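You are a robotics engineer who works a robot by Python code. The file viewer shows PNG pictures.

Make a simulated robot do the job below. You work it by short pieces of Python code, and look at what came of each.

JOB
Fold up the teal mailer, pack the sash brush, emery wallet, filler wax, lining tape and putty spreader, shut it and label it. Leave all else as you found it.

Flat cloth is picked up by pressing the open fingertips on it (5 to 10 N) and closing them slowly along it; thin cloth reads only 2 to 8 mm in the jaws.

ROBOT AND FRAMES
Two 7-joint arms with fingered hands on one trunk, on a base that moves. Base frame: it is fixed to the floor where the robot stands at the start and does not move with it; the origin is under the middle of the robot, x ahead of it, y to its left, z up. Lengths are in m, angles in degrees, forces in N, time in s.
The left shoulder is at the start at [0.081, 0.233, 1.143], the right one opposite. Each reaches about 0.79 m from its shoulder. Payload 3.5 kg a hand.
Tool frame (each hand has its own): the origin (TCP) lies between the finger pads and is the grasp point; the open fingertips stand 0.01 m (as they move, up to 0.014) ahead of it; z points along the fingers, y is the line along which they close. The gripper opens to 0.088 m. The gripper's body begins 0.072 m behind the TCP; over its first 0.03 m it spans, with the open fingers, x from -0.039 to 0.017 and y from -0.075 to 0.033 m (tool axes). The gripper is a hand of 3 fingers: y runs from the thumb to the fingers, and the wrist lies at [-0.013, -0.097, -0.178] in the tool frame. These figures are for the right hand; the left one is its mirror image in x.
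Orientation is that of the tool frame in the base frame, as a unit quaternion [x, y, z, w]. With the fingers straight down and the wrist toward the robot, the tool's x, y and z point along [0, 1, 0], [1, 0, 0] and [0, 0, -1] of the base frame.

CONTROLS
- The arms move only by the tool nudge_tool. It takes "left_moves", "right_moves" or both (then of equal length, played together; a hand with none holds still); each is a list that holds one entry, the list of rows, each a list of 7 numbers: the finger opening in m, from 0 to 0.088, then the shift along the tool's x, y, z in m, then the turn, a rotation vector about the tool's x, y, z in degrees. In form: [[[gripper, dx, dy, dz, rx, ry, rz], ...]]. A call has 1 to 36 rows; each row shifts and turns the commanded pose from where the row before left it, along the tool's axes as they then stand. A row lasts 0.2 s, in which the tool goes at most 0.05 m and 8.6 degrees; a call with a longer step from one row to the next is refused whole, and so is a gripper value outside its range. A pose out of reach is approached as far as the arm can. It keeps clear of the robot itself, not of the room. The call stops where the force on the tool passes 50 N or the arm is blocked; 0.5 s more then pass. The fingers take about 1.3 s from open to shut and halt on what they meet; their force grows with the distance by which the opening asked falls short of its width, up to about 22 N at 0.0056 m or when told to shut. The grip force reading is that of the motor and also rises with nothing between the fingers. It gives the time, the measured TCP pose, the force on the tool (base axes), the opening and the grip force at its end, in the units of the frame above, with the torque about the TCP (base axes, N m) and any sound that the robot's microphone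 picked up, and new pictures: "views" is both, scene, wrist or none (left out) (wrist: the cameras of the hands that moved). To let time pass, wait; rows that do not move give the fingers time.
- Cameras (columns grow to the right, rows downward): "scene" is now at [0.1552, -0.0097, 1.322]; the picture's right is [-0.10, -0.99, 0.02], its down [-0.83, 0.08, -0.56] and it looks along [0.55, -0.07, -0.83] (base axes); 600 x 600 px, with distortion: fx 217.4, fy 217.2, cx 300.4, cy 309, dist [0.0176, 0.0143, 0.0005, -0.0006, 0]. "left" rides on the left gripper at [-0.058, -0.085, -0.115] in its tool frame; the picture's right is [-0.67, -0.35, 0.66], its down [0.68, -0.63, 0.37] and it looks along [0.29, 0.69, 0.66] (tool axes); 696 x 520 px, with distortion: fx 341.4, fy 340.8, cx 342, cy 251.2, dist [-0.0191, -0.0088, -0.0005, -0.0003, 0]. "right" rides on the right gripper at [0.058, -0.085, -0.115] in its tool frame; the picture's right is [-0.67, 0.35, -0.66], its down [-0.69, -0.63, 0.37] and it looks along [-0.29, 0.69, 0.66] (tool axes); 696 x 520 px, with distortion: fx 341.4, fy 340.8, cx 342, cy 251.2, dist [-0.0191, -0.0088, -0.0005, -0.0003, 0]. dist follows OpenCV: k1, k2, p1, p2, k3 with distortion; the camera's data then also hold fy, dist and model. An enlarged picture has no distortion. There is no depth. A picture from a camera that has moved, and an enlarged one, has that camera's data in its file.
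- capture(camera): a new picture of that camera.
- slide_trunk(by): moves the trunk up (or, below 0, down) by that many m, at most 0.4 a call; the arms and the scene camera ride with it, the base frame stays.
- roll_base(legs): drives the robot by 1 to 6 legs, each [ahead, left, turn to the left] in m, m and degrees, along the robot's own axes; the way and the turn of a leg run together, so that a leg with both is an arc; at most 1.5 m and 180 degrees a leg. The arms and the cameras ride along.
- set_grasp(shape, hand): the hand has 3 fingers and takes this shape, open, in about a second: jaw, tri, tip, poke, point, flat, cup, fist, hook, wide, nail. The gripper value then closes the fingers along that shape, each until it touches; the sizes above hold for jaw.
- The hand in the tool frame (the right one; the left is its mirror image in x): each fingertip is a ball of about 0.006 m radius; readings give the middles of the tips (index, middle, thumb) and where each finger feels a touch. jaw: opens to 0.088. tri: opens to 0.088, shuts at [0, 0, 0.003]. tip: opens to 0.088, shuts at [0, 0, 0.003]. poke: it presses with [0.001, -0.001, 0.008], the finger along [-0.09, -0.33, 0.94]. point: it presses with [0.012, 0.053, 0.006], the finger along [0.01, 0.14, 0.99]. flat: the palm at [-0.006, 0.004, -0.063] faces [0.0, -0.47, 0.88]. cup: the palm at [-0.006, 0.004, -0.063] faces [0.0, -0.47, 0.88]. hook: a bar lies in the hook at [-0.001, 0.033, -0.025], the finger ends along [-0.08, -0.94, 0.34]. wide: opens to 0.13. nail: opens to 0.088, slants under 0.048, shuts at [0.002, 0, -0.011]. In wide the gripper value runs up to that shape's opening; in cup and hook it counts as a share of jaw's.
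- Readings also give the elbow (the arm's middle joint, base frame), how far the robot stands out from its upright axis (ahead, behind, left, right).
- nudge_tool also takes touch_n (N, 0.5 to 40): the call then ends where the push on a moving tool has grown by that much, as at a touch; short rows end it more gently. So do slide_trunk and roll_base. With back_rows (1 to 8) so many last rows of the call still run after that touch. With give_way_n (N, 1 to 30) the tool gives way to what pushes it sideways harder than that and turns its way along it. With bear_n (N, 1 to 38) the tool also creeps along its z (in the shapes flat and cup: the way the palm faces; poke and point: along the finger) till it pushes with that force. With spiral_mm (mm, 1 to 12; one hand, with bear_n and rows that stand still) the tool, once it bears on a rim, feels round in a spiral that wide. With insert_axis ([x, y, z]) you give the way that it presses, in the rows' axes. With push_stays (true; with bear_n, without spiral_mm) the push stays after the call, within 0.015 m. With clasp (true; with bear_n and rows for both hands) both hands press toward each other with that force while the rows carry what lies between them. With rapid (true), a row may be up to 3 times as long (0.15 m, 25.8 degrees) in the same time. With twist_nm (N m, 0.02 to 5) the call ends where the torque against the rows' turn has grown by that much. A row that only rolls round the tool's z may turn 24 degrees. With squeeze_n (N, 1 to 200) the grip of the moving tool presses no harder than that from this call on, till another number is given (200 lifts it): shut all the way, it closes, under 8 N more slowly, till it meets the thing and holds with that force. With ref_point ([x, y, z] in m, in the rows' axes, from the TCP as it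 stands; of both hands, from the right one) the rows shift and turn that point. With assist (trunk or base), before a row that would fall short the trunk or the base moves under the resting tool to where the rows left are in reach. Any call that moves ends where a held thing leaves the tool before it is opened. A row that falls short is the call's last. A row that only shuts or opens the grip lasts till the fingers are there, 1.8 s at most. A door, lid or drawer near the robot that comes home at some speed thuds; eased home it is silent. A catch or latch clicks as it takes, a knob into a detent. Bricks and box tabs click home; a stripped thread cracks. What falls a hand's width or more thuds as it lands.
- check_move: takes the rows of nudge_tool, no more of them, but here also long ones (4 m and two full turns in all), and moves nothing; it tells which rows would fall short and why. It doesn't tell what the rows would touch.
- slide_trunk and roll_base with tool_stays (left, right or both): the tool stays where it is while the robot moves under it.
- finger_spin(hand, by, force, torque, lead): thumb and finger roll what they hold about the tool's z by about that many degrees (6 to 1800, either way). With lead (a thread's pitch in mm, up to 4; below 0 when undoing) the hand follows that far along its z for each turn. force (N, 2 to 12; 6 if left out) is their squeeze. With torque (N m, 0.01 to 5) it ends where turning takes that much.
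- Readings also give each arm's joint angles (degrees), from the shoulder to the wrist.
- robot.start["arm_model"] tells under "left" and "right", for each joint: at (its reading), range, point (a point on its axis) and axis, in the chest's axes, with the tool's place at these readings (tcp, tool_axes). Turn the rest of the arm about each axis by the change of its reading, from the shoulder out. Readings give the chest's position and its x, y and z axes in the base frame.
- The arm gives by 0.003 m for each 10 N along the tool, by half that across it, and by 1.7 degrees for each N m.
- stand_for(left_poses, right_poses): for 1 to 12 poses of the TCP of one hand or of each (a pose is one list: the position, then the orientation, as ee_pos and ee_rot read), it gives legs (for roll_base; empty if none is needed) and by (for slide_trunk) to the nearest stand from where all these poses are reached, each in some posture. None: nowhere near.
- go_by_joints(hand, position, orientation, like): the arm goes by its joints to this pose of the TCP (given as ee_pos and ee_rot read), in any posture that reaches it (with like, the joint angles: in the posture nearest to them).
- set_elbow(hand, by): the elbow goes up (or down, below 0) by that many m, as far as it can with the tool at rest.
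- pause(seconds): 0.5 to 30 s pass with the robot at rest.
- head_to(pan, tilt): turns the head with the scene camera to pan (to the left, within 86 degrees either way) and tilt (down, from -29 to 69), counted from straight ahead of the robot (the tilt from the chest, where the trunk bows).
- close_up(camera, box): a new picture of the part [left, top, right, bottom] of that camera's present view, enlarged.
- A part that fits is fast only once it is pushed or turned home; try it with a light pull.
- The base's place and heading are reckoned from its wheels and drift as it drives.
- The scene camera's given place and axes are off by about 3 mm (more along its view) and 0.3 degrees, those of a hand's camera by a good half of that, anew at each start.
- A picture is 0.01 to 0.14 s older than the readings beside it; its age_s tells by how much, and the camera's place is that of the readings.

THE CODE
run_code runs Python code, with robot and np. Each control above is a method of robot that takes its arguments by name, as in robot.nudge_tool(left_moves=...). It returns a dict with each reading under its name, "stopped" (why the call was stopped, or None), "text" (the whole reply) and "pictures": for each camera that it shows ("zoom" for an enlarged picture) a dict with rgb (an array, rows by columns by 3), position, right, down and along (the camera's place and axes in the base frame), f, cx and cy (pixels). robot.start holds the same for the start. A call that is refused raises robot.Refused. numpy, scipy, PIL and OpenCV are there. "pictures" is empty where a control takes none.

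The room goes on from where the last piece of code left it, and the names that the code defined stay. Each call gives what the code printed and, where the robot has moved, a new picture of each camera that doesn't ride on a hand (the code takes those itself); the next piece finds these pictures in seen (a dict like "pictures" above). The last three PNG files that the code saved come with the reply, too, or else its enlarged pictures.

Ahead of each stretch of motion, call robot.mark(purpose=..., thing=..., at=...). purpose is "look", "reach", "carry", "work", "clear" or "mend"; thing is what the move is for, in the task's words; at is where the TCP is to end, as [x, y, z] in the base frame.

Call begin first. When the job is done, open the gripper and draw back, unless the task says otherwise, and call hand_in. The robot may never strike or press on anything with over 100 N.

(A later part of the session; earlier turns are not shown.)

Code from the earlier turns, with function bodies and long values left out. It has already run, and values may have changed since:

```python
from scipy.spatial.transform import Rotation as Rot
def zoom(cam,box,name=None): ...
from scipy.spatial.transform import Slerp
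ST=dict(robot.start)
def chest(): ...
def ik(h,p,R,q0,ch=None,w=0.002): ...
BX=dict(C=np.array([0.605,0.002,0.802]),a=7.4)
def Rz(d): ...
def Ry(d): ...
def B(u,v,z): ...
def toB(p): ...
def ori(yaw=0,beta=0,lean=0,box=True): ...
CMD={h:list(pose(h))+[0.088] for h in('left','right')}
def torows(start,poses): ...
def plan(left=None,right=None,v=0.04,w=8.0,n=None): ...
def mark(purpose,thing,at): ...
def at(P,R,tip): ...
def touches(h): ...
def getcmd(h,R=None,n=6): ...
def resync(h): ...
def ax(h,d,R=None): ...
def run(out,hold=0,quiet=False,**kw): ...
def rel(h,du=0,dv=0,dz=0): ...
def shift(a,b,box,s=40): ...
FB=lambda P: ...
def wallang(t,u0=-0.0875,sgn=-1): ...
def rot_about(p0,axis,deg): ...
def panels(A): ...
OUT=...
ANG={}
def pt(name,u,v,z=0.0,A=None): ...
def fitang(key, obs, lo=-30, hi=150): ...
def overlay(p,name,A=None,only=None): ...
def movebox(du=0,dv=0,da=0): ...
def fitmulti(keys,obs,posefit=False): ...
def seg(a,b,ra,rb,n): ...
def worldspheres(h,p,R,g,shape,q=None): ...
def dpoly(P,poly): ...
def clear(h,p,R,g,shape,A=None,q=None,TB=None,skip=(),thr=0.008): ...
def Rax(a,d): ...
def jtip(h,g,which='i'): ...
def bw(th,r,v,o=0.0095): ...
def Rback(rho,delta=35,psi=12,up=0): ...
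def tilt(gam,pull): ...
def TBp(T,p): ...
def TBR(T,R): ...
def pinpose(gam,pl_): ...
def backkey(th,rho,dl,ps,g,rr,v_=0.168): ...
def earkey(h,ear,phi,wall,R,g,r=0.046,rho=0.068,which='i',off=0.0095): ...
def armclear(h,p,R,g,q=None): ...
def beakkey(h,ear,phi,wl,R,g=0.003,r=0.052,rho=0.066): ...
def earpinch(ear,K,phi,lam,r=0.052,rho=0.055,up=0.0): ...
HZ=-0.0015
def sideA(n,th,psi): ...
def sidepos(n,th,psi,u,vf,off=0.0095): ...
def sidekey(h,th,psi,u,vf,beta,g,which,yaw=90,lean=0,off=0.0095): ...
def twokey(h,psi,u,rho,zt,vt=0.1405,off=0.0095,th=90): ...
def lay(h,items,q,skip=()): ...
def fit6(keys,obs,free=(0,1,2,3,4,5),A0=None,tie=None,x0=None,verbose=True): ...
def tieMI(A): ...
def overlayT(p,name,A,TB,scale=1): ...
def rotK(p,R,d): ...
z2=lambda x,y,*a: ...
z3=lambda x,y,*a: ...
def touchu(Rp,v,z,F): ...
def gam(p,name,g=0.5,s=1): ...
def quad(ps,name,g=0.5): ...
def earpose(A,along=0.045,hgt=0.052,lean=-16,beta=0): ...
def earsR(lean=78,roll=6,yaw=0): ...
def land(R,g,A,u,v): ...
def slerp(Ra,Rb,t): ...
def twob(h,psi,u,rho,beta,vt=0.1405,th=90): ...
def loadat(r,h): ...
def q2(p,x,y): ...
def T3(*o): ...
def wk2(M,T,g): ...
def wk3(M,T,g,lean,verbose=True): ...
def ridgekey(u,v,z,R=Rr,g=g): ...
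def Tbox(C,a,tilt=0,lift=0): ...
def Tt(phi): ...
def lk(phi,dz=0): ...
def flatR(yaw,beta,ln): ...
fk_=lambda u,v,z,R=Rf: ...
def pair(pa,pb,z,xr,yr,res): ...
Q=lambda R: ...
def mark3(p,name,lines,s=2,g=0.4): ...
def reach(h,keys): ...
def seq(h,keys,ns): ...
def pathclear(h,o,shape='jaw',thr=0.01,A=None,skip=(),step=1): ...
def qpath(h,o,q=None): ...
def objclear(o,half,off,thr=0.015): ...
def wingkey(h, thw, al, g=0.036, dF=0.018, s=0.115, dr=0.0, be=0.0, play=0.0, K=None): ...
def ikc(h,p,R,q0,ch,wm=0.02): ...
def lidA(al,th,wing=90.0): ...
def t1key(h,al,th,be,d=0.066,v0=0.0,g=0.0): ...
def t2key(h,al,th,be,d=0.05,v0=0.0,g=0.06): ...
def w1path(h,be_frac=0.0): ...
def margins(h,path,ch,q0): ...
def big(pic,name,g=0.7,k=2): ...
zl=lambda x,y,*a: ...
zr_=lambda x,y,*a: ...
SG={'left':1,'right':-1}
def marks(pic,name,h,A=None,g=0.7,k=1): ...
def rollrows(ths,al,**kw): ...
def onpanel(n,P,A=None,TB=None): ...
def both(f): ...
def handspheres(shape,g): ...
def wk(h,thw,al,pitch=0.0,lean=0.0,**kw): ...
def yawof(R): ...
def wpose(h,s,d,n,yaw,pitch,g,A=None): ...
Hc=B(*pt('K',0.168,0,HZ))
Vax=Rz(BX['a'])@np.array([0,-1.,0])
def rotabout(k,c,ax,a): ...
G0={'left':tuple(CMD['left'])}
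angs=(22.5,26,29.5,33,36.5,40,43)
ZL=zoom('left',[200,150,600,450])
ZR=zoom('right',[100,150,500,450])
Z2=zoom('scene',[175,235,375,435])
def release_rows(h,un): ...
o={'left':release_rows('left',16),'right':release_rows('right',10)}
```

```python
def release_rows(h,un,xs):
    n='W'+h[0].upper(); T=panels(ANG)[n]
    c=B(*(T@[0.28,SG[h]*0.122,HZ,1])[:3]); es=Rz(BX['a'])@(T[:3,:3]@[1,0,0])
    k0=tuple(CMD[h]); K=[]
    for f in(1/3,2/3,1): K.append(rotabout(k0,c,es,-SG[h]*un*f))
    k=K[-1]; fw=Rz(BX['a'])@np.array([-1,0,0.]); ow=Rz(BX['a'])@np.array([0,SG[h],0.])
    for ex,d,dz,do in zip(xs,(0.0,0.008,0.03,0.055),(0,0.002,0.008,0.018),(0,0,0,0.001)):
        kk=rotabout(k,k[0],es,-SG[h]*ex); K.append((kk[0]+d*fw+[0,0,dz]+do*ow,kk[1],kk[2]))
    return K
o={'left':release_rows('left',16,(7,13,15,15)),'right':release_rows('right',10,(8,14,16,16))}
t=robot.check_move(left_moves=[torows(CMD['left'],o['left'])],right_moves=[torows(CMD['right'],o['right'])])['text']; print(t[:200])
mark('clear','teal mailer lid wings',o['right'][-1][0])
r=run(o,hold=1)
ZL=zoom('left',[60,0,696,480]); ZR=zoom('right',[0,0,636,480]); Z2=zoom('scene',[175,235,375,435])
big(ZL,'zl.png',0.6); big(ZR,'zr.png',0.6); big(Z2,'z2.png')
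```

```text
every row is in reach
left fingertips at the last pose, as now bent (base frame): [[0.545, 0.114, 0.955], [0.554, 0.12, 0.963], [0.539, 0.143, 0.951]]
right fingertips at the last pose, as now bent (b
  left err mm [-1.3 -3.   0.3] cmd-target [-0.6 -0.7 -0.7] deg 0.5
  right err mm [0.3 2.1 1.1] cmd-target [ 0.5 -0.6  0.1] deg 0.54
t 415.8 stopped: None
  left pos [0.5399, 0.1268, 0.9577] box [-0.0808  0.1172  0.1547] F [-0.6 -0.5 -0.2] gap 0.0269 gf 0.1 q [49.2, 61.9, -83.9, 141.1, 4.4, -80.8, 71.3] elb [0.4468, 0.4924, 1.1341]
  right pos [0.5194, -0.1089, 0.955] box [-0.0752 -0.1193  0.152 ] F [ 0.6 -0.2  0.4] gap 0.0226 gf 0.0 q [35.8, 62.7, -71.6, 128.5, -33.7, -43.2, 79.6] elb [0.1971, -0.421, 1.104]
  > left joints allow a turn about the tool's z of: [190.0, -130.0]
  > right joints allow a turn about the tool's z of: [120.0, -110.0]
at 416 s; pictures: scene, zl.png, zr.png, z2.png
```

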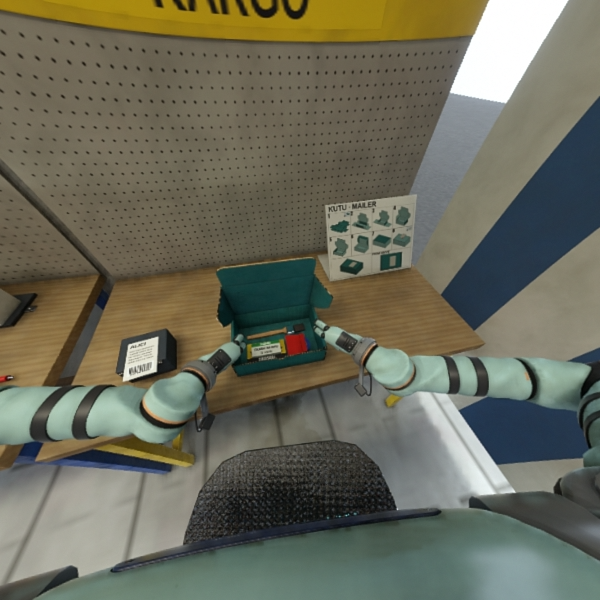

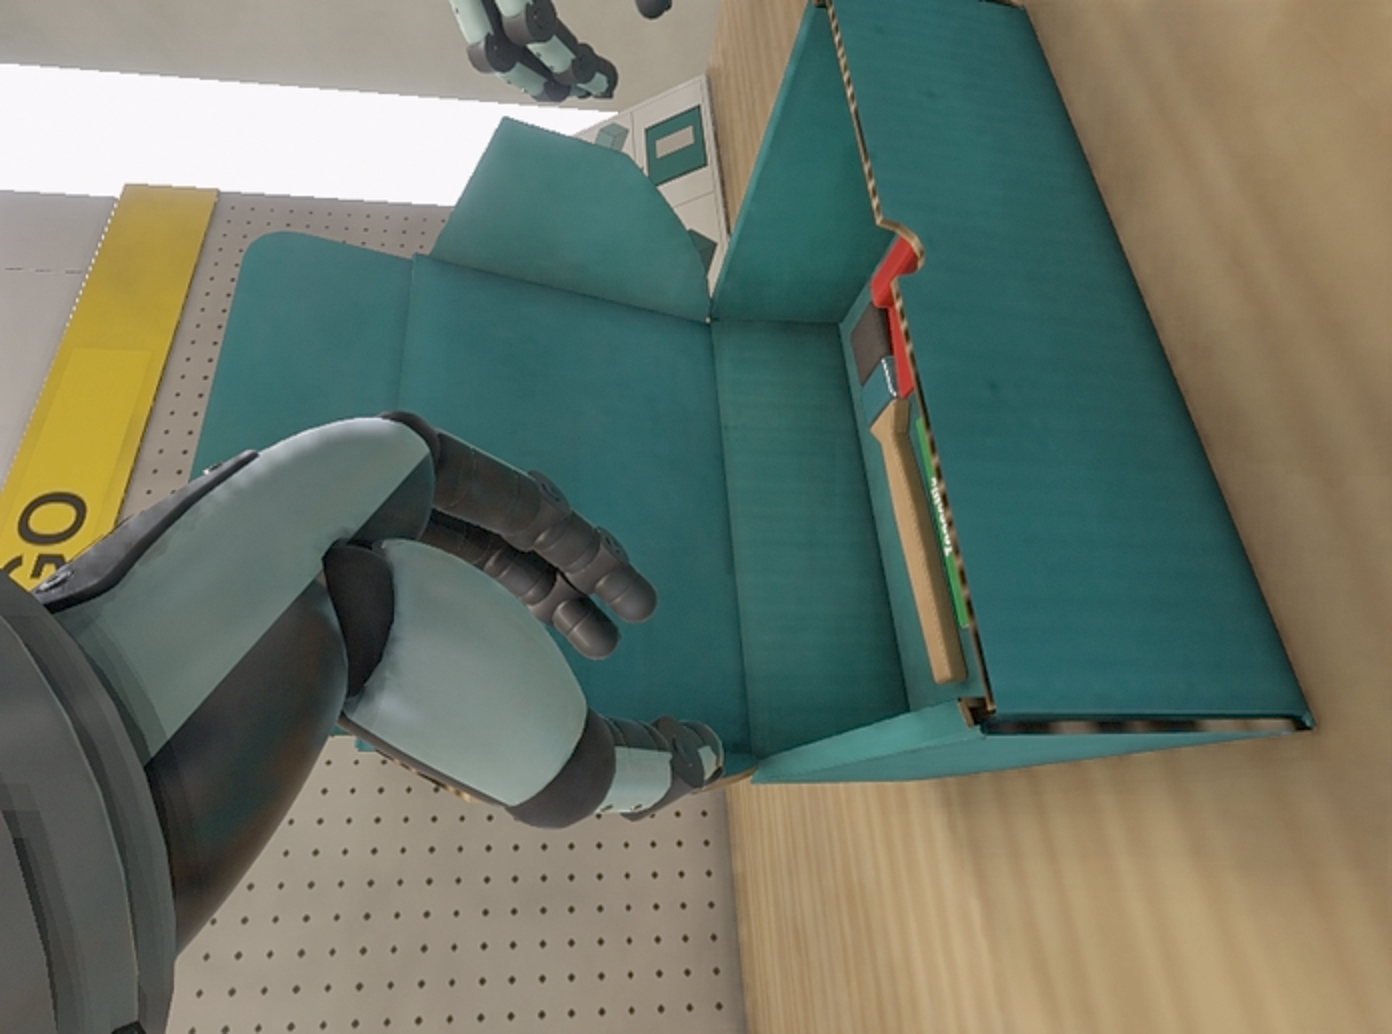

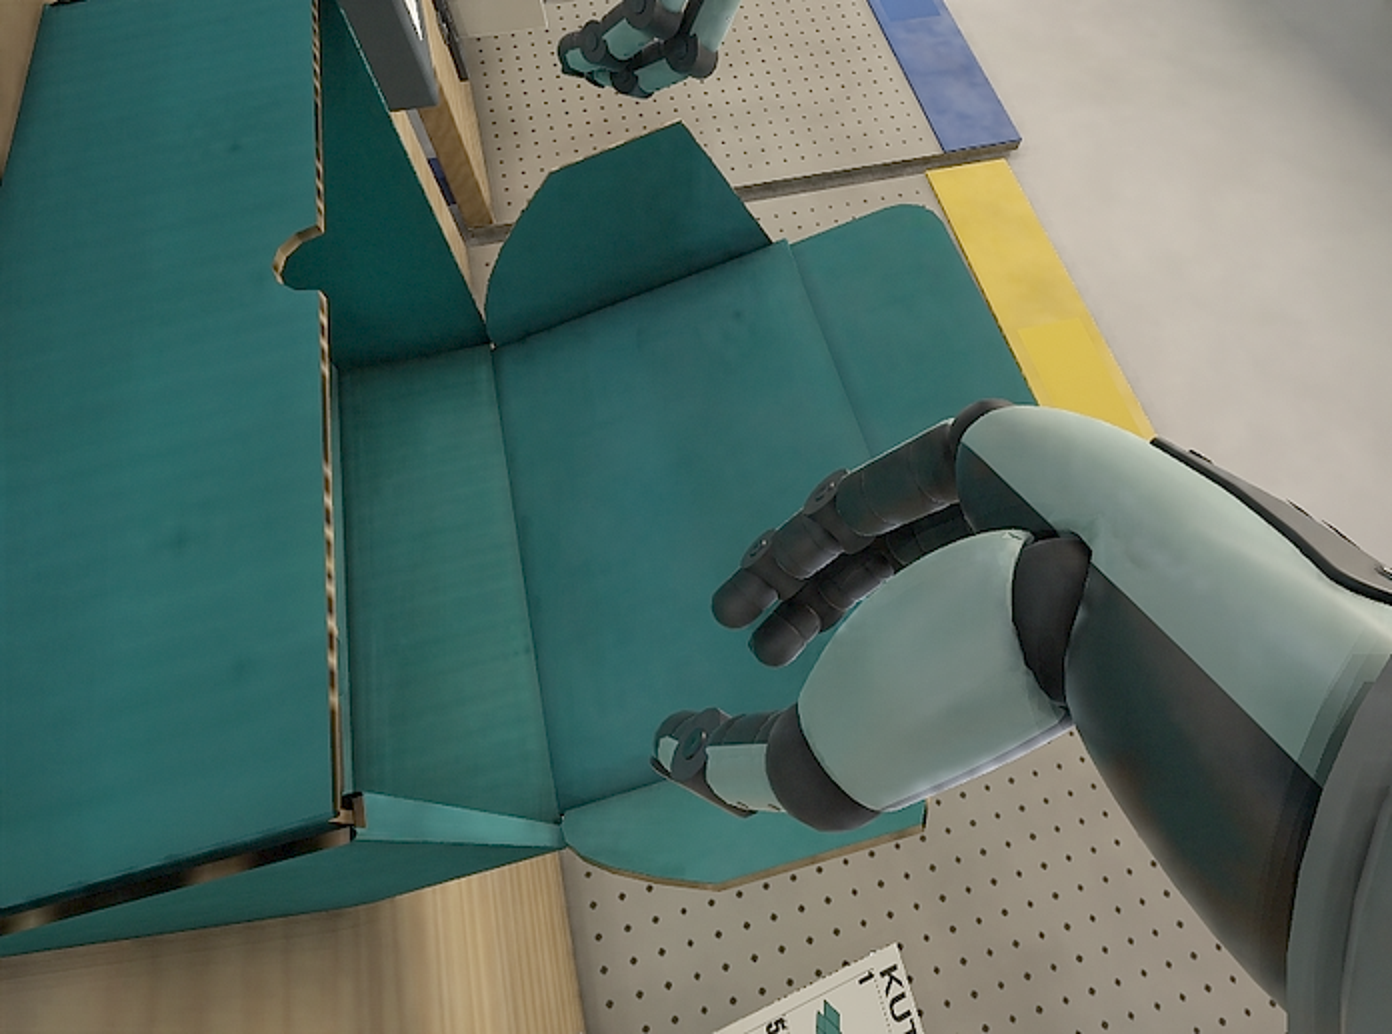

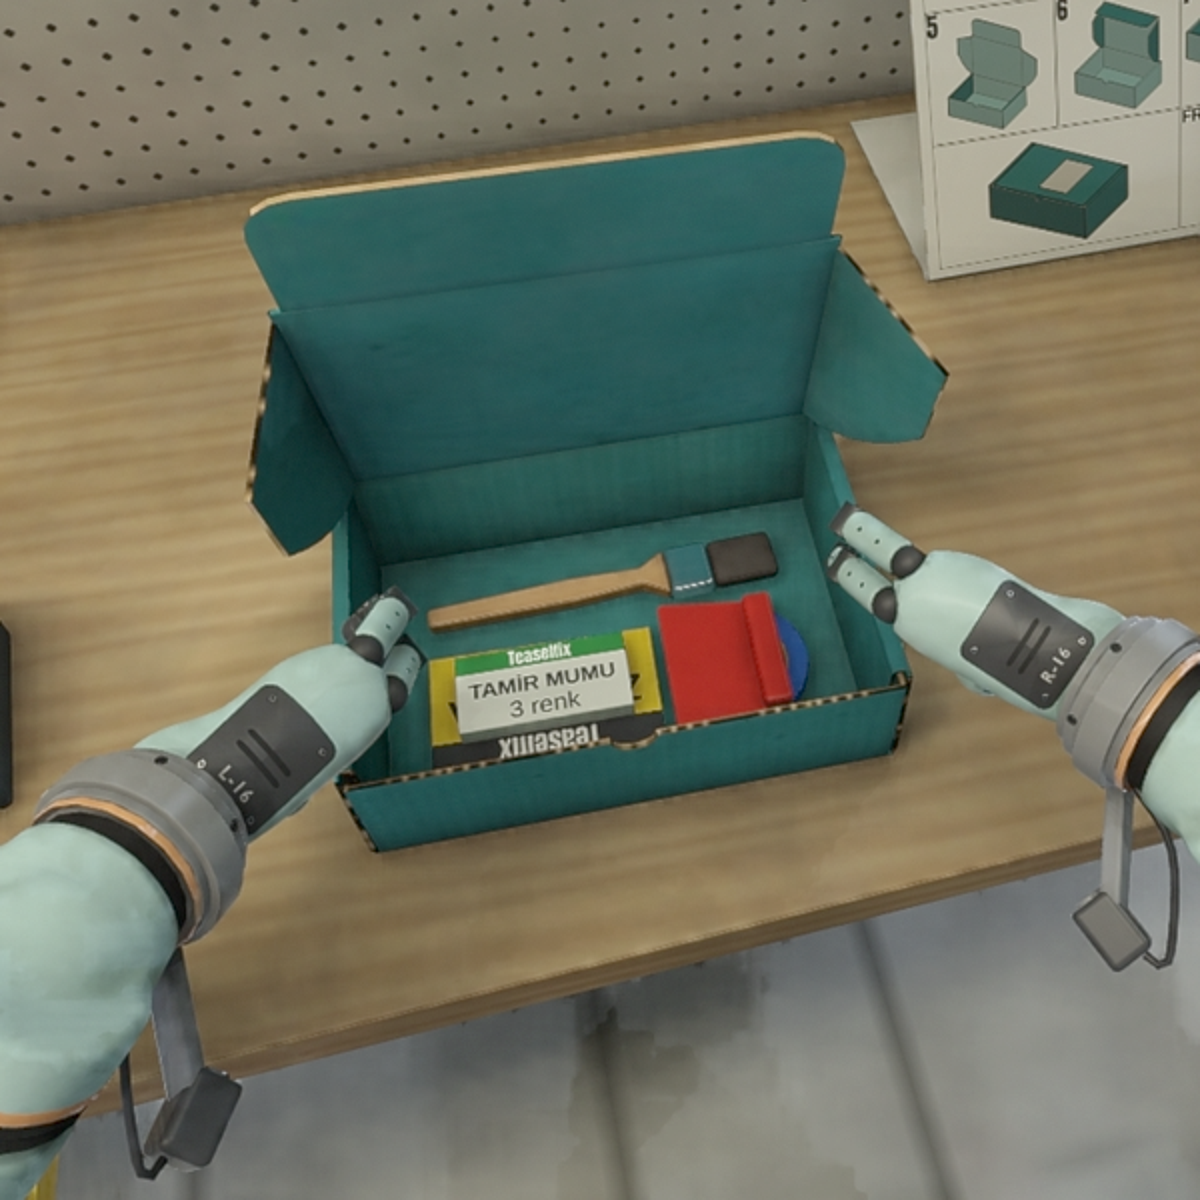

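```python
oS=[z2(276,199,'tuck',0.414,0.102),z2(805,138,'tuck',0.414,-0.102),z2(270,313,'lid',0.338,0.122),z2(841,236,'lid',0.338,-0.122),z2(346,792,'F',-0.168,0.130),z2(903,685,'F',-0.168,-0.130),z2(382,567,'base',0.086,0.125,0),z2(802,497,'base',0.086,-0.125,0),z2(252,500,'WL',0.307,0.194),z2(289,555,'WL',0.243,0.194),z2(943,376,'WR',0.307,-0.194),z2(921,439,'WR',0.243,-0.194)]
oL=[zl(503,117,'WR',0.307,-0.194),zl(627,154,'WR',0.243,-0.194),zl(413,254,'lid',0.338,-0.122),zl(709,320,'K',0.168,-0.122),zl(839,323,'base',0.086,-0.125,0),zl(993,709,'F',-0.168,0.130)]
oR=[zr_(682-6,122-5,'WL',0.307,0.194),zr_(551-6,172-5,'WL',0.243,0.194),zr_(786-6,241-5,'lid',0.338,0.122),zr_(492-6,347-5,'K',0.168,0.122),zr_(562-6,819-5,'K',0.168,-0.122),zr_(922-6,826-5,'WR',0.307,-0.194),zr_(720-6,884-5,'WR',0.243,-0.194)]
ANG.update(lid=17,WL=60,WR=52)
A_,TB_=fit6(['lid','WL','WR','tuck'],oS+oL+oR,free=(0,1,5))
# wing outline in its own plane, from the left camera (right wing)
T=panels(A_)['WR']; Tw=TB_@T
def onplane(pic,x,y,Tw):
    d=np.array(pic['right'])*(x-pic['cx'])/pic['f']+np.array(pic['down'])*(y-pic['cy'])/pic['f']+np.array(pic['along'])
    o_=(toB(np.array(pic['position']))-Tw[:3,3])@Tw[:3,:3]; d=(d@Rz(BX['a']))@Tw[:3,:3]
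    return o_+d*(-o_[2]/d[2])
for x,y in((431,256),(503,117),(627,154),(660,190),(687,234),(704,275),(709,315)):
    print((onplane(ZL,x/2,y/2,Tw)-[0.168,-0.122,0]).round(4))
```

```text
{'lid': 15.7, 'WL': 72.6, 'WR': 55.3, 'tuck': 1.3} pose mm/deg [-3.5 -1.3  0.   0.   0.  -0.3] 
res [[-2.0, 1.1], [3.4, -1.8], [0.4, 0.7], [-0.7, 0.2], [0.6, 0.8], [2.3, 1.7], [0.6, 1.7], [1.4, 2.0], [-1.3, -0.4], [0.1, -0.1], [1.8, -1.9], [0.5, -2.1], [0.4, -0.9], [1.5, 0.4], [2.4, -0.1], [3.0, 2.8], [3.0, 0.9], [4.7, 0.2], [-0.8, 1.4], [-0.2, 2.4], [-1.7, 1.2], [-1.2, 4.0], [-2.4, -2.5], [-2.3, -1.2], [-2.9, -0.7]]
[ 0.1632 -0.0018  0.    ]
[ 0.1392 -0.0713  0.    ]
[ 0.0764 -0.0719  0.    ]
[ 0.0547 -0.0607  0.    ]
[ 0.0333 -0.0441  0.    ]
[ 0.0164 -0.0262  0.    ]
[ 0.0056 -0.0059  0.    ]
at 416 s; pictures: none, as the robot has not moved
```

```python
A1,TB1=fit6(['lid','WL','WR','tuck'],oS,free=(0,1,5))
OUT['WL']=[(0.17,0.122),(0.1736,0.128),(0.1844,0.148),(0.2013,0.166),(0.2227,0.183),(0.244,0.194),(0.307,0.194),(0.331,0.122)]
OUT['WR']=[(u,-v) for u,v in OUT['WL']]
```

```text
{'lid': 16.4, 'WL': 73.3, 'WR': 56.6, 'tuck': 0.3} pose mm/deg [-1.7 -0.8  0.   0.   0.  -0.5] 
res [[-2.4, 1.0], [2.9, -1.6], [0.1, 1.0], [-1.0, 0.8], [-0.2, -1.1], [1.2, 0.5], [0.2, 0.1], [0.7, 0.9], [-0.6, -0.2], [0.7, -0.6], [0.1, -0.2], [-1.3, -1.0]]
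at 416 s; pictures: none, as the robot has not moved
```

```python
movebox(-0.002,-0.001,-0.4); ANG.update(lid=16.2,WL=73.0,WR=56.2,tuck=0.8)
Hc=B(*pt('K',0.168,0,HZ)); Vax=Rz(BX['a'])@np.array([0,-1.,0])
def lidA(al,th,wl=None,wr=None):
    A=dict(ANG); A['lid']=al+(90-A['K']); A['tuck']=th
    if wl is not None: A['WL']=wl
    if wr is not None: A['WR']=wr
    return A
def t1key(al,th,be,d=0.067,v0=0.0,g=0.0,dn=0.0):
    A=lidA(al,th); P=B(*pt('tuck',0.338+d,v0,-0.0015+dn,A)); R=ori(0,be)
    return (at(P,R,np.array([0,0,0.003])),R,g),A
def w2key(h,thw,al,g=0.056,dT=0.05,s=0.115,gapF=0.0,gapT=0.0,tau=20.0,th=None):
    sg=SG[h]; A=lidA(al,ANG['tuck'] if th is None else th); n='W'+h[0].upper(); A[n]=thw; P=panels(A); T=P[n]; L=P['lid']
    Tp=(T@[0.168+s,sg*(0.122+dT),-0.009-gapT,1])[:3]
    Th=jtip(h,g,'t'); F=jtip(h,g,'f'); Ls=np.linalg.norm(F-Th)
    tl=(Tp-L[:3,3])@L[:3,:3]; nF=-0.009-gapF-0.002; dw=np.sqrt(Ls**2-(tl[2]-nF)**2)
    Fp=(L@[tl[0],tl[1]-sg*dw,nF,1])[:3]
    y=(Fp-Tp)/Ls; es=L[:3,0]; z=np.cross(es,y); z*=np.sign(z@(-sg*L[:3,1])); z=z*np.cos(np.radians(tau))-es*np.sin(np.radians(tau))
    R=Rz(BX['a'])@np.c_[np.cross(y,z),y,z]
    return (at(B(*Tp),R,Th),R,g),A
AL0=14.6
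q=np.array(ST['right_joint angles'])
for a_ in[(AL0,0.8,30,0.10,0,0.03),(AL0,0.8,30),(15,20,42),(16,50,62),(17,80,80),(18,108,95)]:
    (p,R,g),A=t1key(*a_); q,e=ikc('right',p,R,q,chest()); print('T1',toB(p).round(3),q.round(),round(e,4),clear('right',p,R,max(g,0.003),'jaw',A=A,q=q,thr=0.015)[:5])
for h in('left','right'):
  for tau in(15,35):
    q=np.array(ST[h+'_joint angles']); w0=ANG['W'+h[0].upper()]
    for a_,kw in[((w0,AL0),dict(gapF=0.012,gapT=0.01)),((w0,AL0),dict(gapF=0.008)),((93,18),{}),((93,33),{}),((93,48),{})]:
        (p,R,g),A=w2key(h,*a_,tau=tau,th=57,**kw); q,e=ikc(h,p,R,q,chest()); print(h,tau,toB(p).round(3),(R[:,2]@Rz(BX['a'])).round(2),q.round(),round(e,4),clear(h,p,R,g,'jaw',A=A,q=q,thr=0.006)[:5])
```

```text
box {'C': array([0.6052, 0.0006, 0.803 ]), 'a': np.float64(-6.735818638182065)}
T1 [0.019 0.    0.342] [  57.    9.  -37.  115.   37. -125.   90.] 0.0 []
T1 [0.028 0.    0.311] [  55.   13.  -42.  113.   33. -117.   91.] 0.0 [(-0.7, 'ttip', 'tuck'), (0.4, 'itip', 'tuck'), (1.7, 'mtip', 'tuck'), (5.6, 'imid', 'tuck'), (6.6, 'mmid', 'tuck')]
T1 [ 0.005 -0.     0.3  ] [  45.   12.  -47.  119.    9. -107.   86.] 0.0 [(-0.6, 'ttip', 'tuck'), (0.6, 'itip', 'tuck'), (1.8, 'mtip', 'tuck'), (6.6, 'imid', 'tuck'), (7.6, 'mmid', 'tuck')]
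T1 [-0.021  0.     0.271] [ 33.  15. -58. 118. -31. -86.  92.] 0.0 [(-0.8, 'ttip', 'tuck'), (0.7, 'itip', 'tuck'), (1.6, 'mtip', 'tuck'), (8.3, 'imid', 'tuck'), (9.3, 'mmid', 'tuck')]
T1 [-0.029  0.     0.234] [ 25.  15. -62. 104. -69. -76. 114.] 0.0 [(-1.3, 'ttip', 'tuck'), (0.3, 'itip', 'tuck'), (1.0, 'mtip', 'tuck'), (8.2, 'tmid', 'tuck'), (10.0, 'imid', 'tuck')]
T1 [-0.02   0.     0.201] [ 28.  11. -64.  82. -86. -88. 142.] 0.0 [(-2.3, 'ttip', 'tuck'), (-0.6, 'itip', 'tuck'), (-0.2, 'mtip', 'tuck'), (7.4, 'tmid', 'tuck'), (10.8, 'imid', 'tuck')]
left 15 [0.051 0.143 0.188] [-0.26 -0.91 -0.33] [ 57.  64. -81.  82.  12.  45. 103.] 0.0 []
left 15 [0.047 0.132 0.187] [-0.29 -0.89 -0.34] [ 59.  63. -83.  81.  11.  46. 104.] 0.0 [(-0.7, 'ttip', 'WL')]
left 15 [0.035 0.112 0.183] [-0.36 -0.85 -0.39] [ 61.  60. -84.  80.   5.  48. 103.] 0.0 [(-0.7, 'ttip', 'WL'), (-0.1, 'itip', 'lid'), (2.1, 'mtip', 'lid')]
left 15 [0.01  0.112 0.165] [-0.25 -0.85 -0.47] [ 50.  61. -73.  86.   3.  44.  87.] 0.0 [(-0.7, 'ttip', 'WL'), (-0.1, 'itip', 'lid'), (2.1, 'mtip', 'lid')]
left 15 [-0.009  0.112  0.141] [-0.12 -0.85 -0.52] [ 40.  58. -64.  88.  -2.  44.  71.] 0.0 [(-0.7, 'ttip', 'WL'), (-0.1, 'itip', 'lid'), (2.1, 'mtip', 'lid')]
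left 35 [0.05  0.143 0.188] [-0.13 -0.77 -0.63] [ 67.  71. -89.  96.  20.  19. 101.] 0.0 []
left 35 [0.047 0.132 0.188] [-0.16 -0.76 -0.63] [ 69.  69. -91.  95.  19.  20. 102.] 0.0 [(-0.7, 'ttip', 'WL')]
left 35 [0.035 0.111 0.183] [-0.2  -0.72 -0.67] [ 70.  67. -92.  95.  13.  22. 102.] 0.0 [(-0.8, 'itip', 'lid'), (-0.7, 'ttip', 'WL'), (3.6, 'mtip', 'lid'), (4.6, 'imid', 'lid')]
left 35 [0.01  0.111 0.165] [-0.02 -0.72 -0.7 ] [ 49.  67. -71. 103.  14.  13.  81.] 0.0 [(-0.8, 'itip', 'lid'), (-0.7, 'ttip', 'WL'), (3.6, 'mtip', 'lid'), (4.6, 'imid', 'lid')]
left 35 [-0.01   0.111  0.142] [ 0.16 -0.72 -0.68] [ 30.  61. -54. 105.   8.  13.  63.] 0.0 [(-0.8, 'itip', 'lid'), (-0.7, 'ttip', 'WL'), (3.6, 'mtip', 'lid'), (4.6, 'imid', 'lid')]
right 15 [ 0.056 -0.144  0.189] [-0.52  0.75 -0.4 ] [ 71.  25. -80.  12. -41. 110.  99.] 0.0002 []
right 15 [ 0.052 -0.137  0.188] [-0.49  0.78 -0.4 ] [ 68.  34. -76.  33. -35.  93. 108.] 0.0 [(-0.7, 'ttip', 'WR')]
right 15 [ 0.035 -0.112  0.183] [-0.36  0.85 -0.39] [ 64.  45. -81.  59. -15.  66. 110.] 0.0 [(-0.7, 'ttip', 'WR'), (-0.1, 'itip', 'lid'), (2.1, 'mtip', 'lid')]
right 15 [ 0.01  -0.112  0.165] [-0.25  0.85 -0.47] [ 57.  48. -74.  68. -15.  60.  94.] 0.0 [(-0.7, 'ttip', 'WR'), (-0.1, 'itip', 'lid'), (2.1, 'mtip', 'lid')]
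right 15 [-0.009 -0.112  0.141] [-0.12  0.85 -0.52] [ 48.  47. -66.  71. -19.  60.  78.] 0.0 [(-0.7, 'ttip', 'WR'), (-0.1, 'itip', 'lid'), (2.1, 'mtip', 'lid')]
right 35 [ 0.056 -0.144  0.19 ] [-0.35  0.64 -0.68] [ 74.  47. -85.  57. -30.  65. 114.] 0.0 []
right 35 [ 0.051 -0.137  0.189] [-0.33  0.66 -0.68] [ 74.  49. -88.  62. -25.  59. 115.] 0.0 [(-0.7, 'ttip', 'WR')]
right 35 [ 0.035 -0.111  0.183] [-0.2   0.72 -0.67] [ 74.  54. -91.  79.  -7.  37. 112.] 0.0 [(-0.8, 'itip', 'lid'), (-0.7, 'ttip', 'WR'), (3.6, 'mtip', 'lid'), (4.6, 'imid', 'lid')]
right 35 [ 0.01  -0.111  0.165] [-0.02  0.72 -0.7 ] [ 60.  58. -79.  88.  -4.  29.  93.] 0.0 [(-0.8, 'itip', 'lid'), (-0.7, 'ttip', 'WR'), (3.6, 'mtip', 'lid'), (4.6, 'imid', 'lid')]
right 35 [-0.01  -0.111  0.142] [ 0.16  0.72 -0.68] [ 45.  56. -65.  92.  -7.  27.  73.] 0.0 [(-0.8, 'itip', 'lid'), (-0.7, 'ttip', 'WR'), (3.6, 'mtip', 'lid'), (4.6, 'imid', 'lid')]
at 416 s; pictures: none, as the robot has not moved
```

```python
def w2t(h,thw,al,gapF=0.0,gapT=0.0,tau=12.0,s=0.115,g=0.056,th=57):
    # constant hand attitude (that of the folded wing); the thumb tip follows the wing
    sg=SG[h]; (p,R,_),A=w2key(h,93,al,g=g,tau=tau,s=s,th=th); n='W'+h[0].upper()
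    L=panels(A)['lid']; Th=jtip(h,g,'t'); t0=(toB(p+R@Th)-L[:3,3])@L[:3,:3]
    A[n]=thw; T=panels(A)[n]; nn=t0[2]-gapF
    # lateral place where the ball at height nn touches the wing's outer face
    en=T[:3,2]@L[:3,:3]; o_=((T@[0.28,sg*0.122,0,1])[:3]-L[:3,3])@L[:3,:3]
    w=o_[1]+(-0.009-gapT-(nn-o_[2])*en[2])/en[1]
    P=B(*(L@[t0[0],w,nn,1])[:3])
    return (at(P,R,Th),R,g),A
SL=w2t('left',73,AL0,gapF=0.006,gapT=0.014)[0]; print(toB(SL[0]))
pL,RL,_=CMD['left']; Rm=Slerp([0,1],Rot.from_matrix([RL,SL[1]]))
kL=[(B(-0.065,0.19,0.18),Rm(0.35).as_matrix(),0.04),(B(0.0,0.205,0.195),Rm(0.8).as_matrix(),0.056),(SL[0]+Rz(BX['a'])@[0,0.012,0.002],SL[1],0.056),SL]
P1=t1key(AL0,0.8,30,d=0.096,g=0.032)[0]
kR=[(B(-0.075,-0.09,0.24),ori(30,42),0.028),(B(-0.04,-0.03,0.335),ori(8,33),0.032),(B(0.0,0.0,0.352),ori(0,30),0.032),P1]
out=plan(left=kL,right=kR,v=0.028); print(len(out['left']))
for h in out:
    pathclear(h,out[h],thr=0.012); print(qpath(h,out[h])[0].round()[::2])
print(robot.check_move(left_moves=[torows(CMD['left'],out['left'])],right_moves=[torows(CMD['right'],out['right'])])['text'][:300])
```

```text
[0.0472 0.1428 0.187 ]
14
left 13 [0.669 0.137 0.99 ] [(6.2, 'itip', 'lid'), (7.1, 'itip', 'WL'), (8.1, 'mtip', 'lid'), (9.0, 'mtip', 'WL')] 0.0
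left q end [ 64.  60. -90.  72.   5.  60. 104.]
[[ 51.  71. -82. 142.   5. -67.  74.]
 [ 51.  85. -79. 140.   3. -38.  79.]
 [ 52.  90. -77. 132.   4. -13.  81.]
 [ 59.  90. -83. 121.   6.   8.  84.]
 [ 62.  85. -87. 108.   4.  28.  90.]
 [ 63.  78. -89.  93.   3.  46.  95.]
 [ 64.  64. -90.  75.   3.  60. 102.]]
right q end [  70.   24.  -52.  115.   51. -123.  111.]
[[  37.   63.  -70.  130.  -28.  -44.   82.]
 [  39.   64.  -66.  135.  -15.  -47.   87.]
 [  42.   64.  -62.  139.   -2.  -52.   93.]
 [  49.   56.  -59.  143.   19.  -77.   96.]
 [  58.   43.  -54.  140.   39. -104.  103.]
 [  64.   31.  -51.  132.   52. -125.  111.]
 [  69.   22.  -49.  119.   55. -131.  114.]]
every row is in reach
left fingertips at the last pose, as now bent (base frame): [[0.681, 0.123, 0.999], [0.687, 0.123, 0.986], [0.651, 0.147, 0.984]]
right fingertips at the last pose, as now bent (base frame): [[0.643, 0.001, 1.147], [0.64, -0.013, 1.147], [0.61, 0.0, 1.129]]
at 416 s; pictures: scene
```

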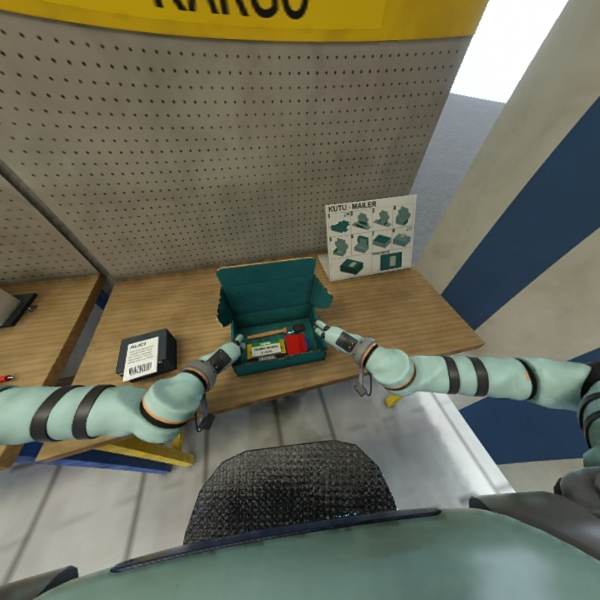

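```python
kL=[(B(-0.065,0.19,0.18),Rm(0.35).as_matrix(),0.04),(B(0.0,0.205,0.195),Rm(0.8).as_matrix(),0.056),(B(0.042,0.178,0.19),SL[1],0.056)]
out=plan(left=kL,right=kR,v=0.026); print(len(out['left']))
for h in out: pathclear(h,out[h],thr=0.012)
mark('reach','teal mailer tuck flap',t1key(AL0,0.8,30)[0][0])
r=run(out,hold=1)
ZL=zoom('left',[60,0,696,480]); ZR=zoom('right',[60,60,560,435]); Z2=zoom('scene',[175,215,375,415])
marks(ZL,'zl.png','left',k=1); marks(ZR,'zr.png','right',k=2); marks(Z2,'z2.png',None,k=2)
```

```text
14
left q end [ 63.  63. -90.  72.   3.  65. 102.]
right q end [  70.   24.  -52.  115.   51. -123.  111.]
  left err mm [0.2 1.2 0.8] cmd-target [-0.3  0.4  0.6] deg 0.61
  right err mm [ 0.  -0.7 -2. ] cmd-target [-0.1 -0.7  0. ] deg 0.18
t 420.0 stopped: None
  left pos [0.6681, 0.1736, 0.9938] box [0.0422 0.1792 0.1908] F [-0.4 -0.1  0.1] gap 0.0566 gf 0.0 q [62.6, 64.9, -90.1, 74.0, 4.2, 63.9, 101.7] elb [0.4688, 0.4808, 1.1857]
  right pos [0.6249, -0.0024, 1.1396] box [ 0.0199 -0.0007  0.3366] F [ 0.1  0.2 -0.4] gap 0.0302 gf 0.0 q [69.0, 23.4, -51.4, 116.2, 50.9, -124.2, 111.2] elb [0.392, -0.252, 1.1379]
  > left joints allow a turn about the tool's z of: [50.0, -60.0]
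  > right joints allow a turn about the tool's z of: [50.0, -320.0]
at 420 s; pictures: scene, zl.png, zr.png, z2.png
```

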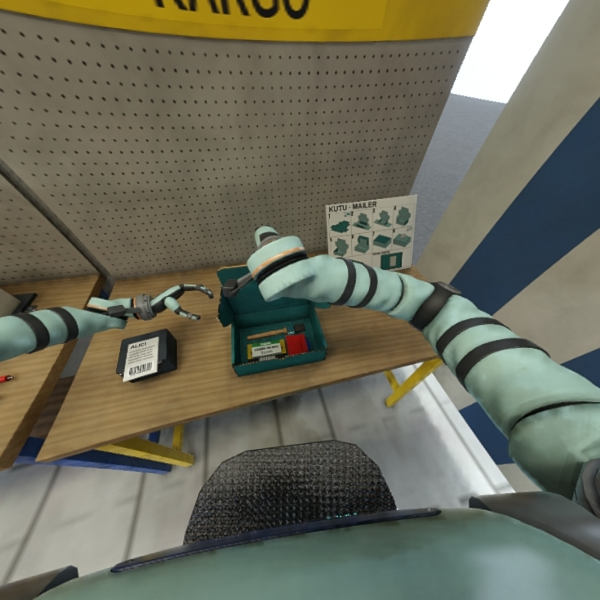

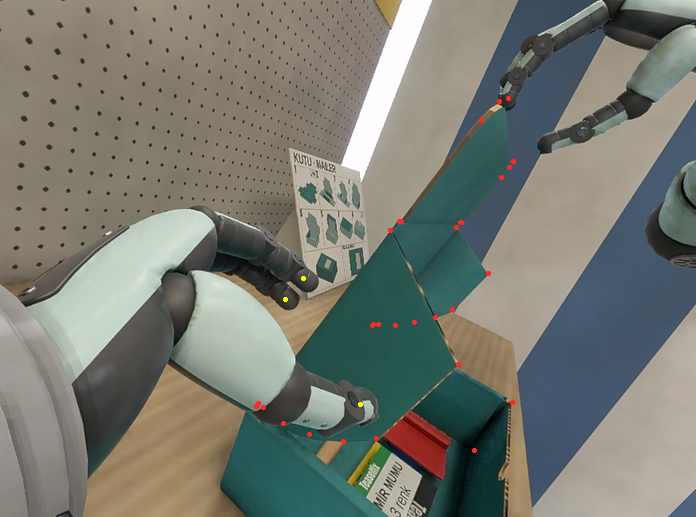

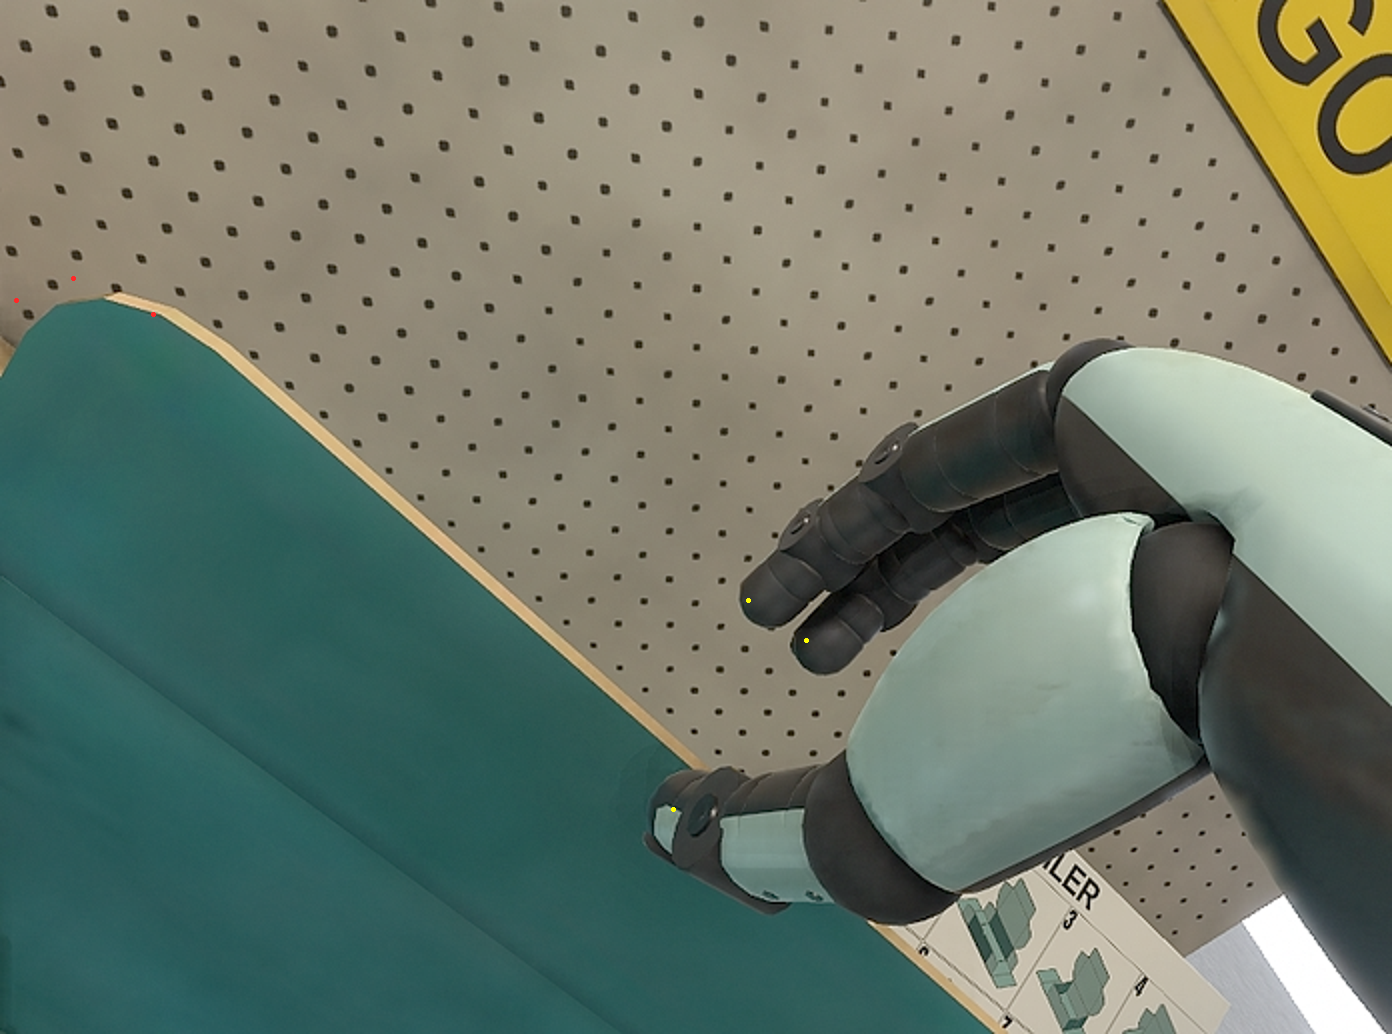

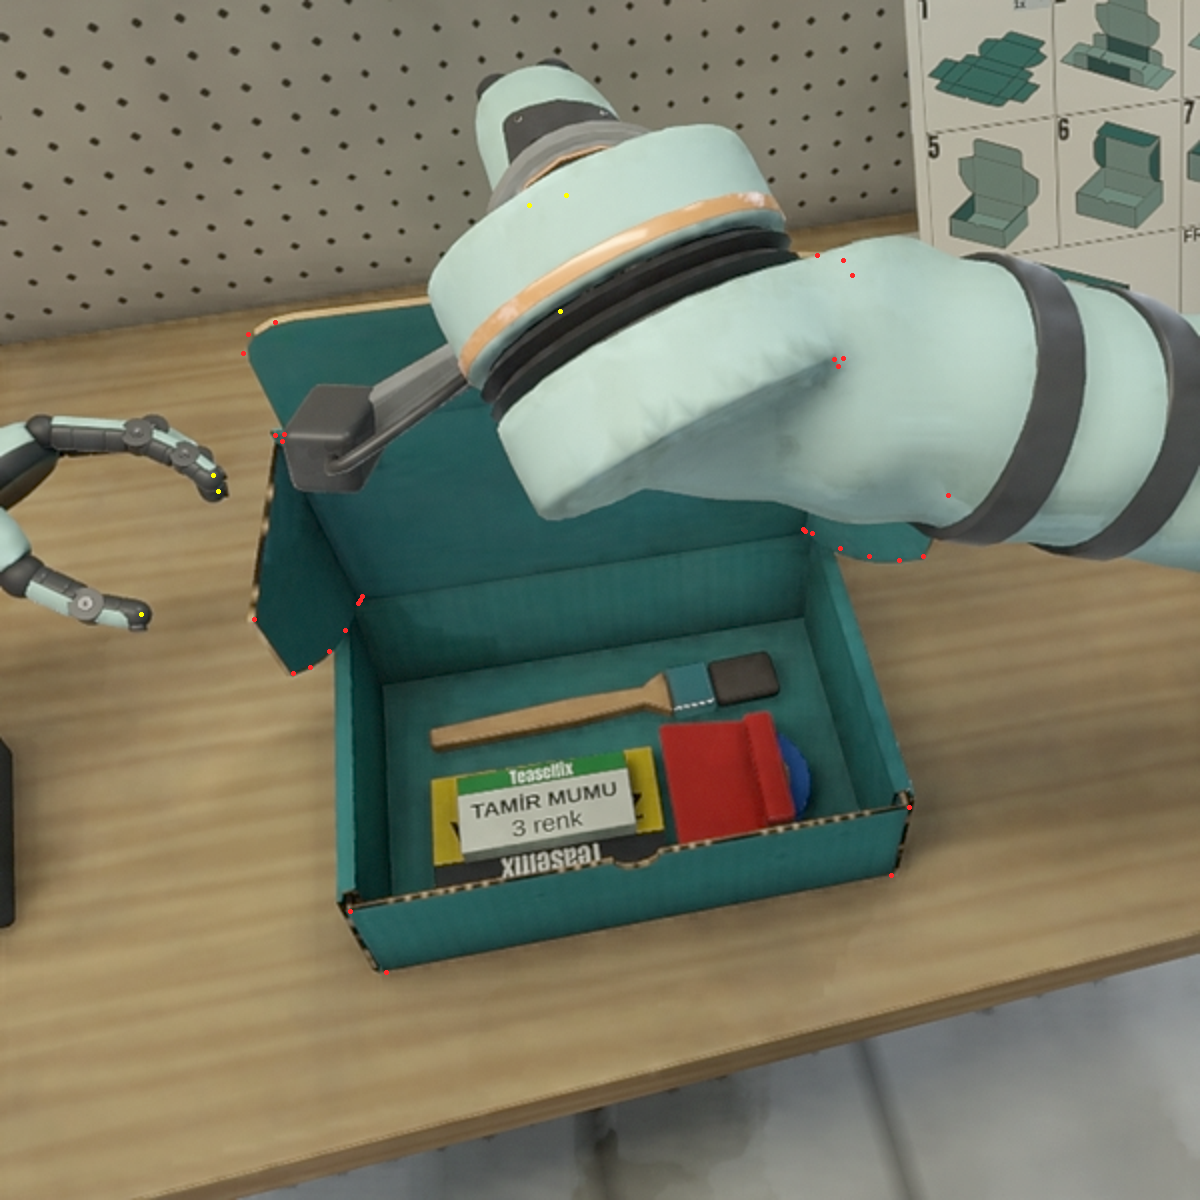

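```python
D1=0.065
o=[t1key(AL0,0.8,29,d=0.083,g=0.032)[0],t1key(AL0,0.8,28,d=0.072,g=0.024)[0],t1key(AL0,0.8,27,d=D1,g=0.016)[0],t1key(AL0,0.8,27,d=D1,g=0.0)[0]]
r=run({'right':o},hold=2,squeeze_n=8)
ZL=zoom('left',[300,30,696,327]); ZR=zoom('right',[60,60,560,435])
marks(ZL,'zl.png','right',k=1); marks(ZR,'zr.png','right',k=1)
print([onpanel('tuck',B(*t)).round(4) for t in touches('right') if t is not None])
```

```text
right err mm [ 1.4 -0.3 -1.7] cmd-target [0.1 0.8 0.1] deg 0.22
t 422.4 stopped: None
  right pos [0.6346, -0.0031, 1.1101] box [ 0.0296 -0.0003  0.3071] F [-0.7 -0.8  1.6] gap 0.0001 gf 8.4 q [68.1, 24.1, -53.7, 113.1, 49.8, -119.1, 110.1] elb [0.3877, -0.2603, 1.1351]
  > left_mean force: [-0.18, -0.27, -0.13]
  > right_mean force: [-0.12, -0.28, 0.52]
  > right_touch: [[0.0052, -0.0003, 0.0027], [-0.009, -0.0007, 0.0019], [-0.0002, -0.003, 0.0034]]
  > right joints allow a turn about the tool's z of: [50.0, -310.0]
[array([ 0.4012,  0.0049, -0.0021]), array([ 0.4019, -0.0093, -0.0015]), array([ 0.4   , -0.0005,  0.0004])]
at 422 s; pictures: scene, zl.png, zr.png
```

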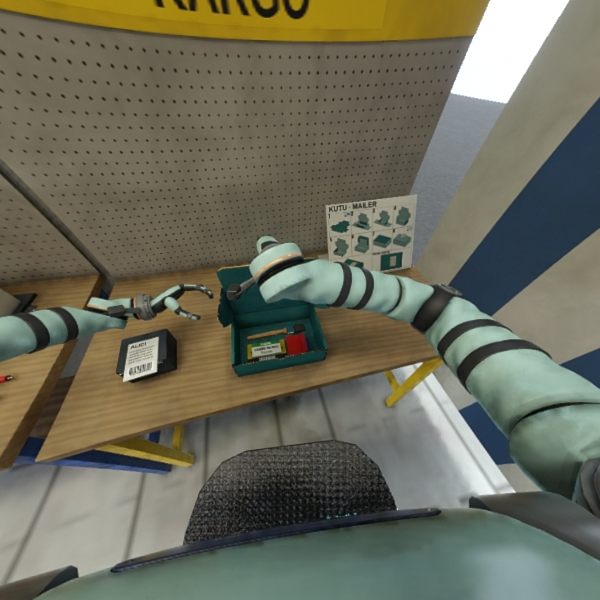

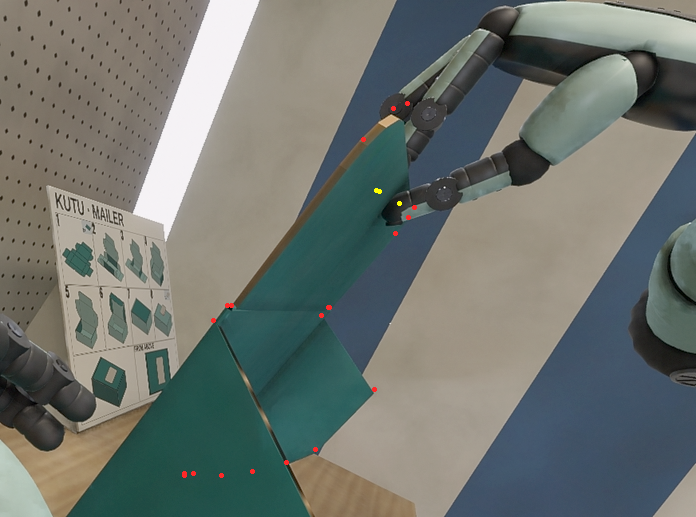

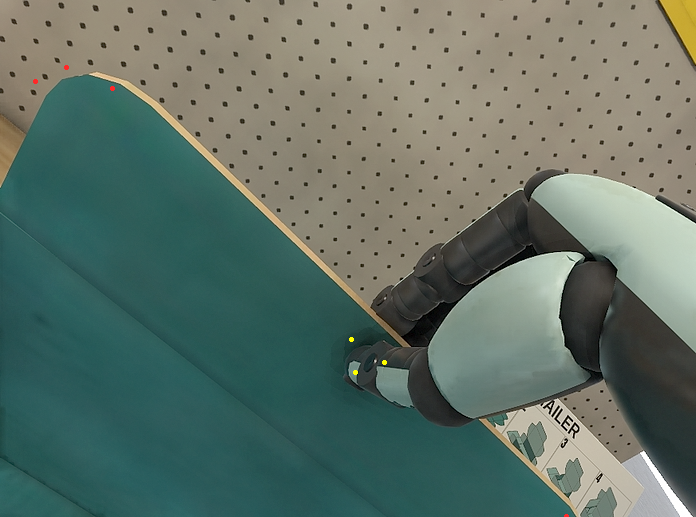

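```python
def t1rows(ths):
    return [t1key(np.interp(t,[0,108],[AL0,18]),t,np.interp(t,[0.8,30,60,108],[27,50,70,95]),d=0.0648)[0] for t in ths]
o=t1rows([6,13,21,29,37,46,55])
mark('work','teal mailer tuck flap',t1rows([108])[0][0])
r=run({'right':o})
ANG.update(lidA(16.3,55))
ZL=zoom('left',[200,30,696,402]); Z2=zoom('scene',[175,215,375,415])
marks(ZL,'zl.png','right',k=2); marks(Z2,'z2.png',None,k=1)
print([onpanel('tuck',B(*t)).round(4) for t in touches('right') if t is not None])
```

```text
right err mm [-1.6 -0.5  2.7] cmd-target [0.9 0.2 0.1] deg 0.36
t 424.3 stopped: None
  right pos [0.5815, 0.0029, 1.0697] box [-0.0238 -0.0005  0.2667] F [-3.1 -0.4  6.8] gap 0.0001 gf 7.8 q [59.5, 25.9, -84.6, 117.1, -7.1, -121.2, 132.3] elb [0.3563, -0.2703, 1.0827]
  > right_touch: [[0.0054, 0.001, 0.0038], [-0.0096, 0.0008, 0.003], [-0.0004, -0.002, 0.0024]]
  > right joints allow a turn about the tool's z of: [70.0, -150.0]
[array([ 0.4044,  0.0049, -0.0044]), array([ 0.4052, -0.0101, -0.0042]), array([ 0.406 , -0.0009, -0.0015])]
at 424 s; pictures: scene, zl.png, z2.png
```

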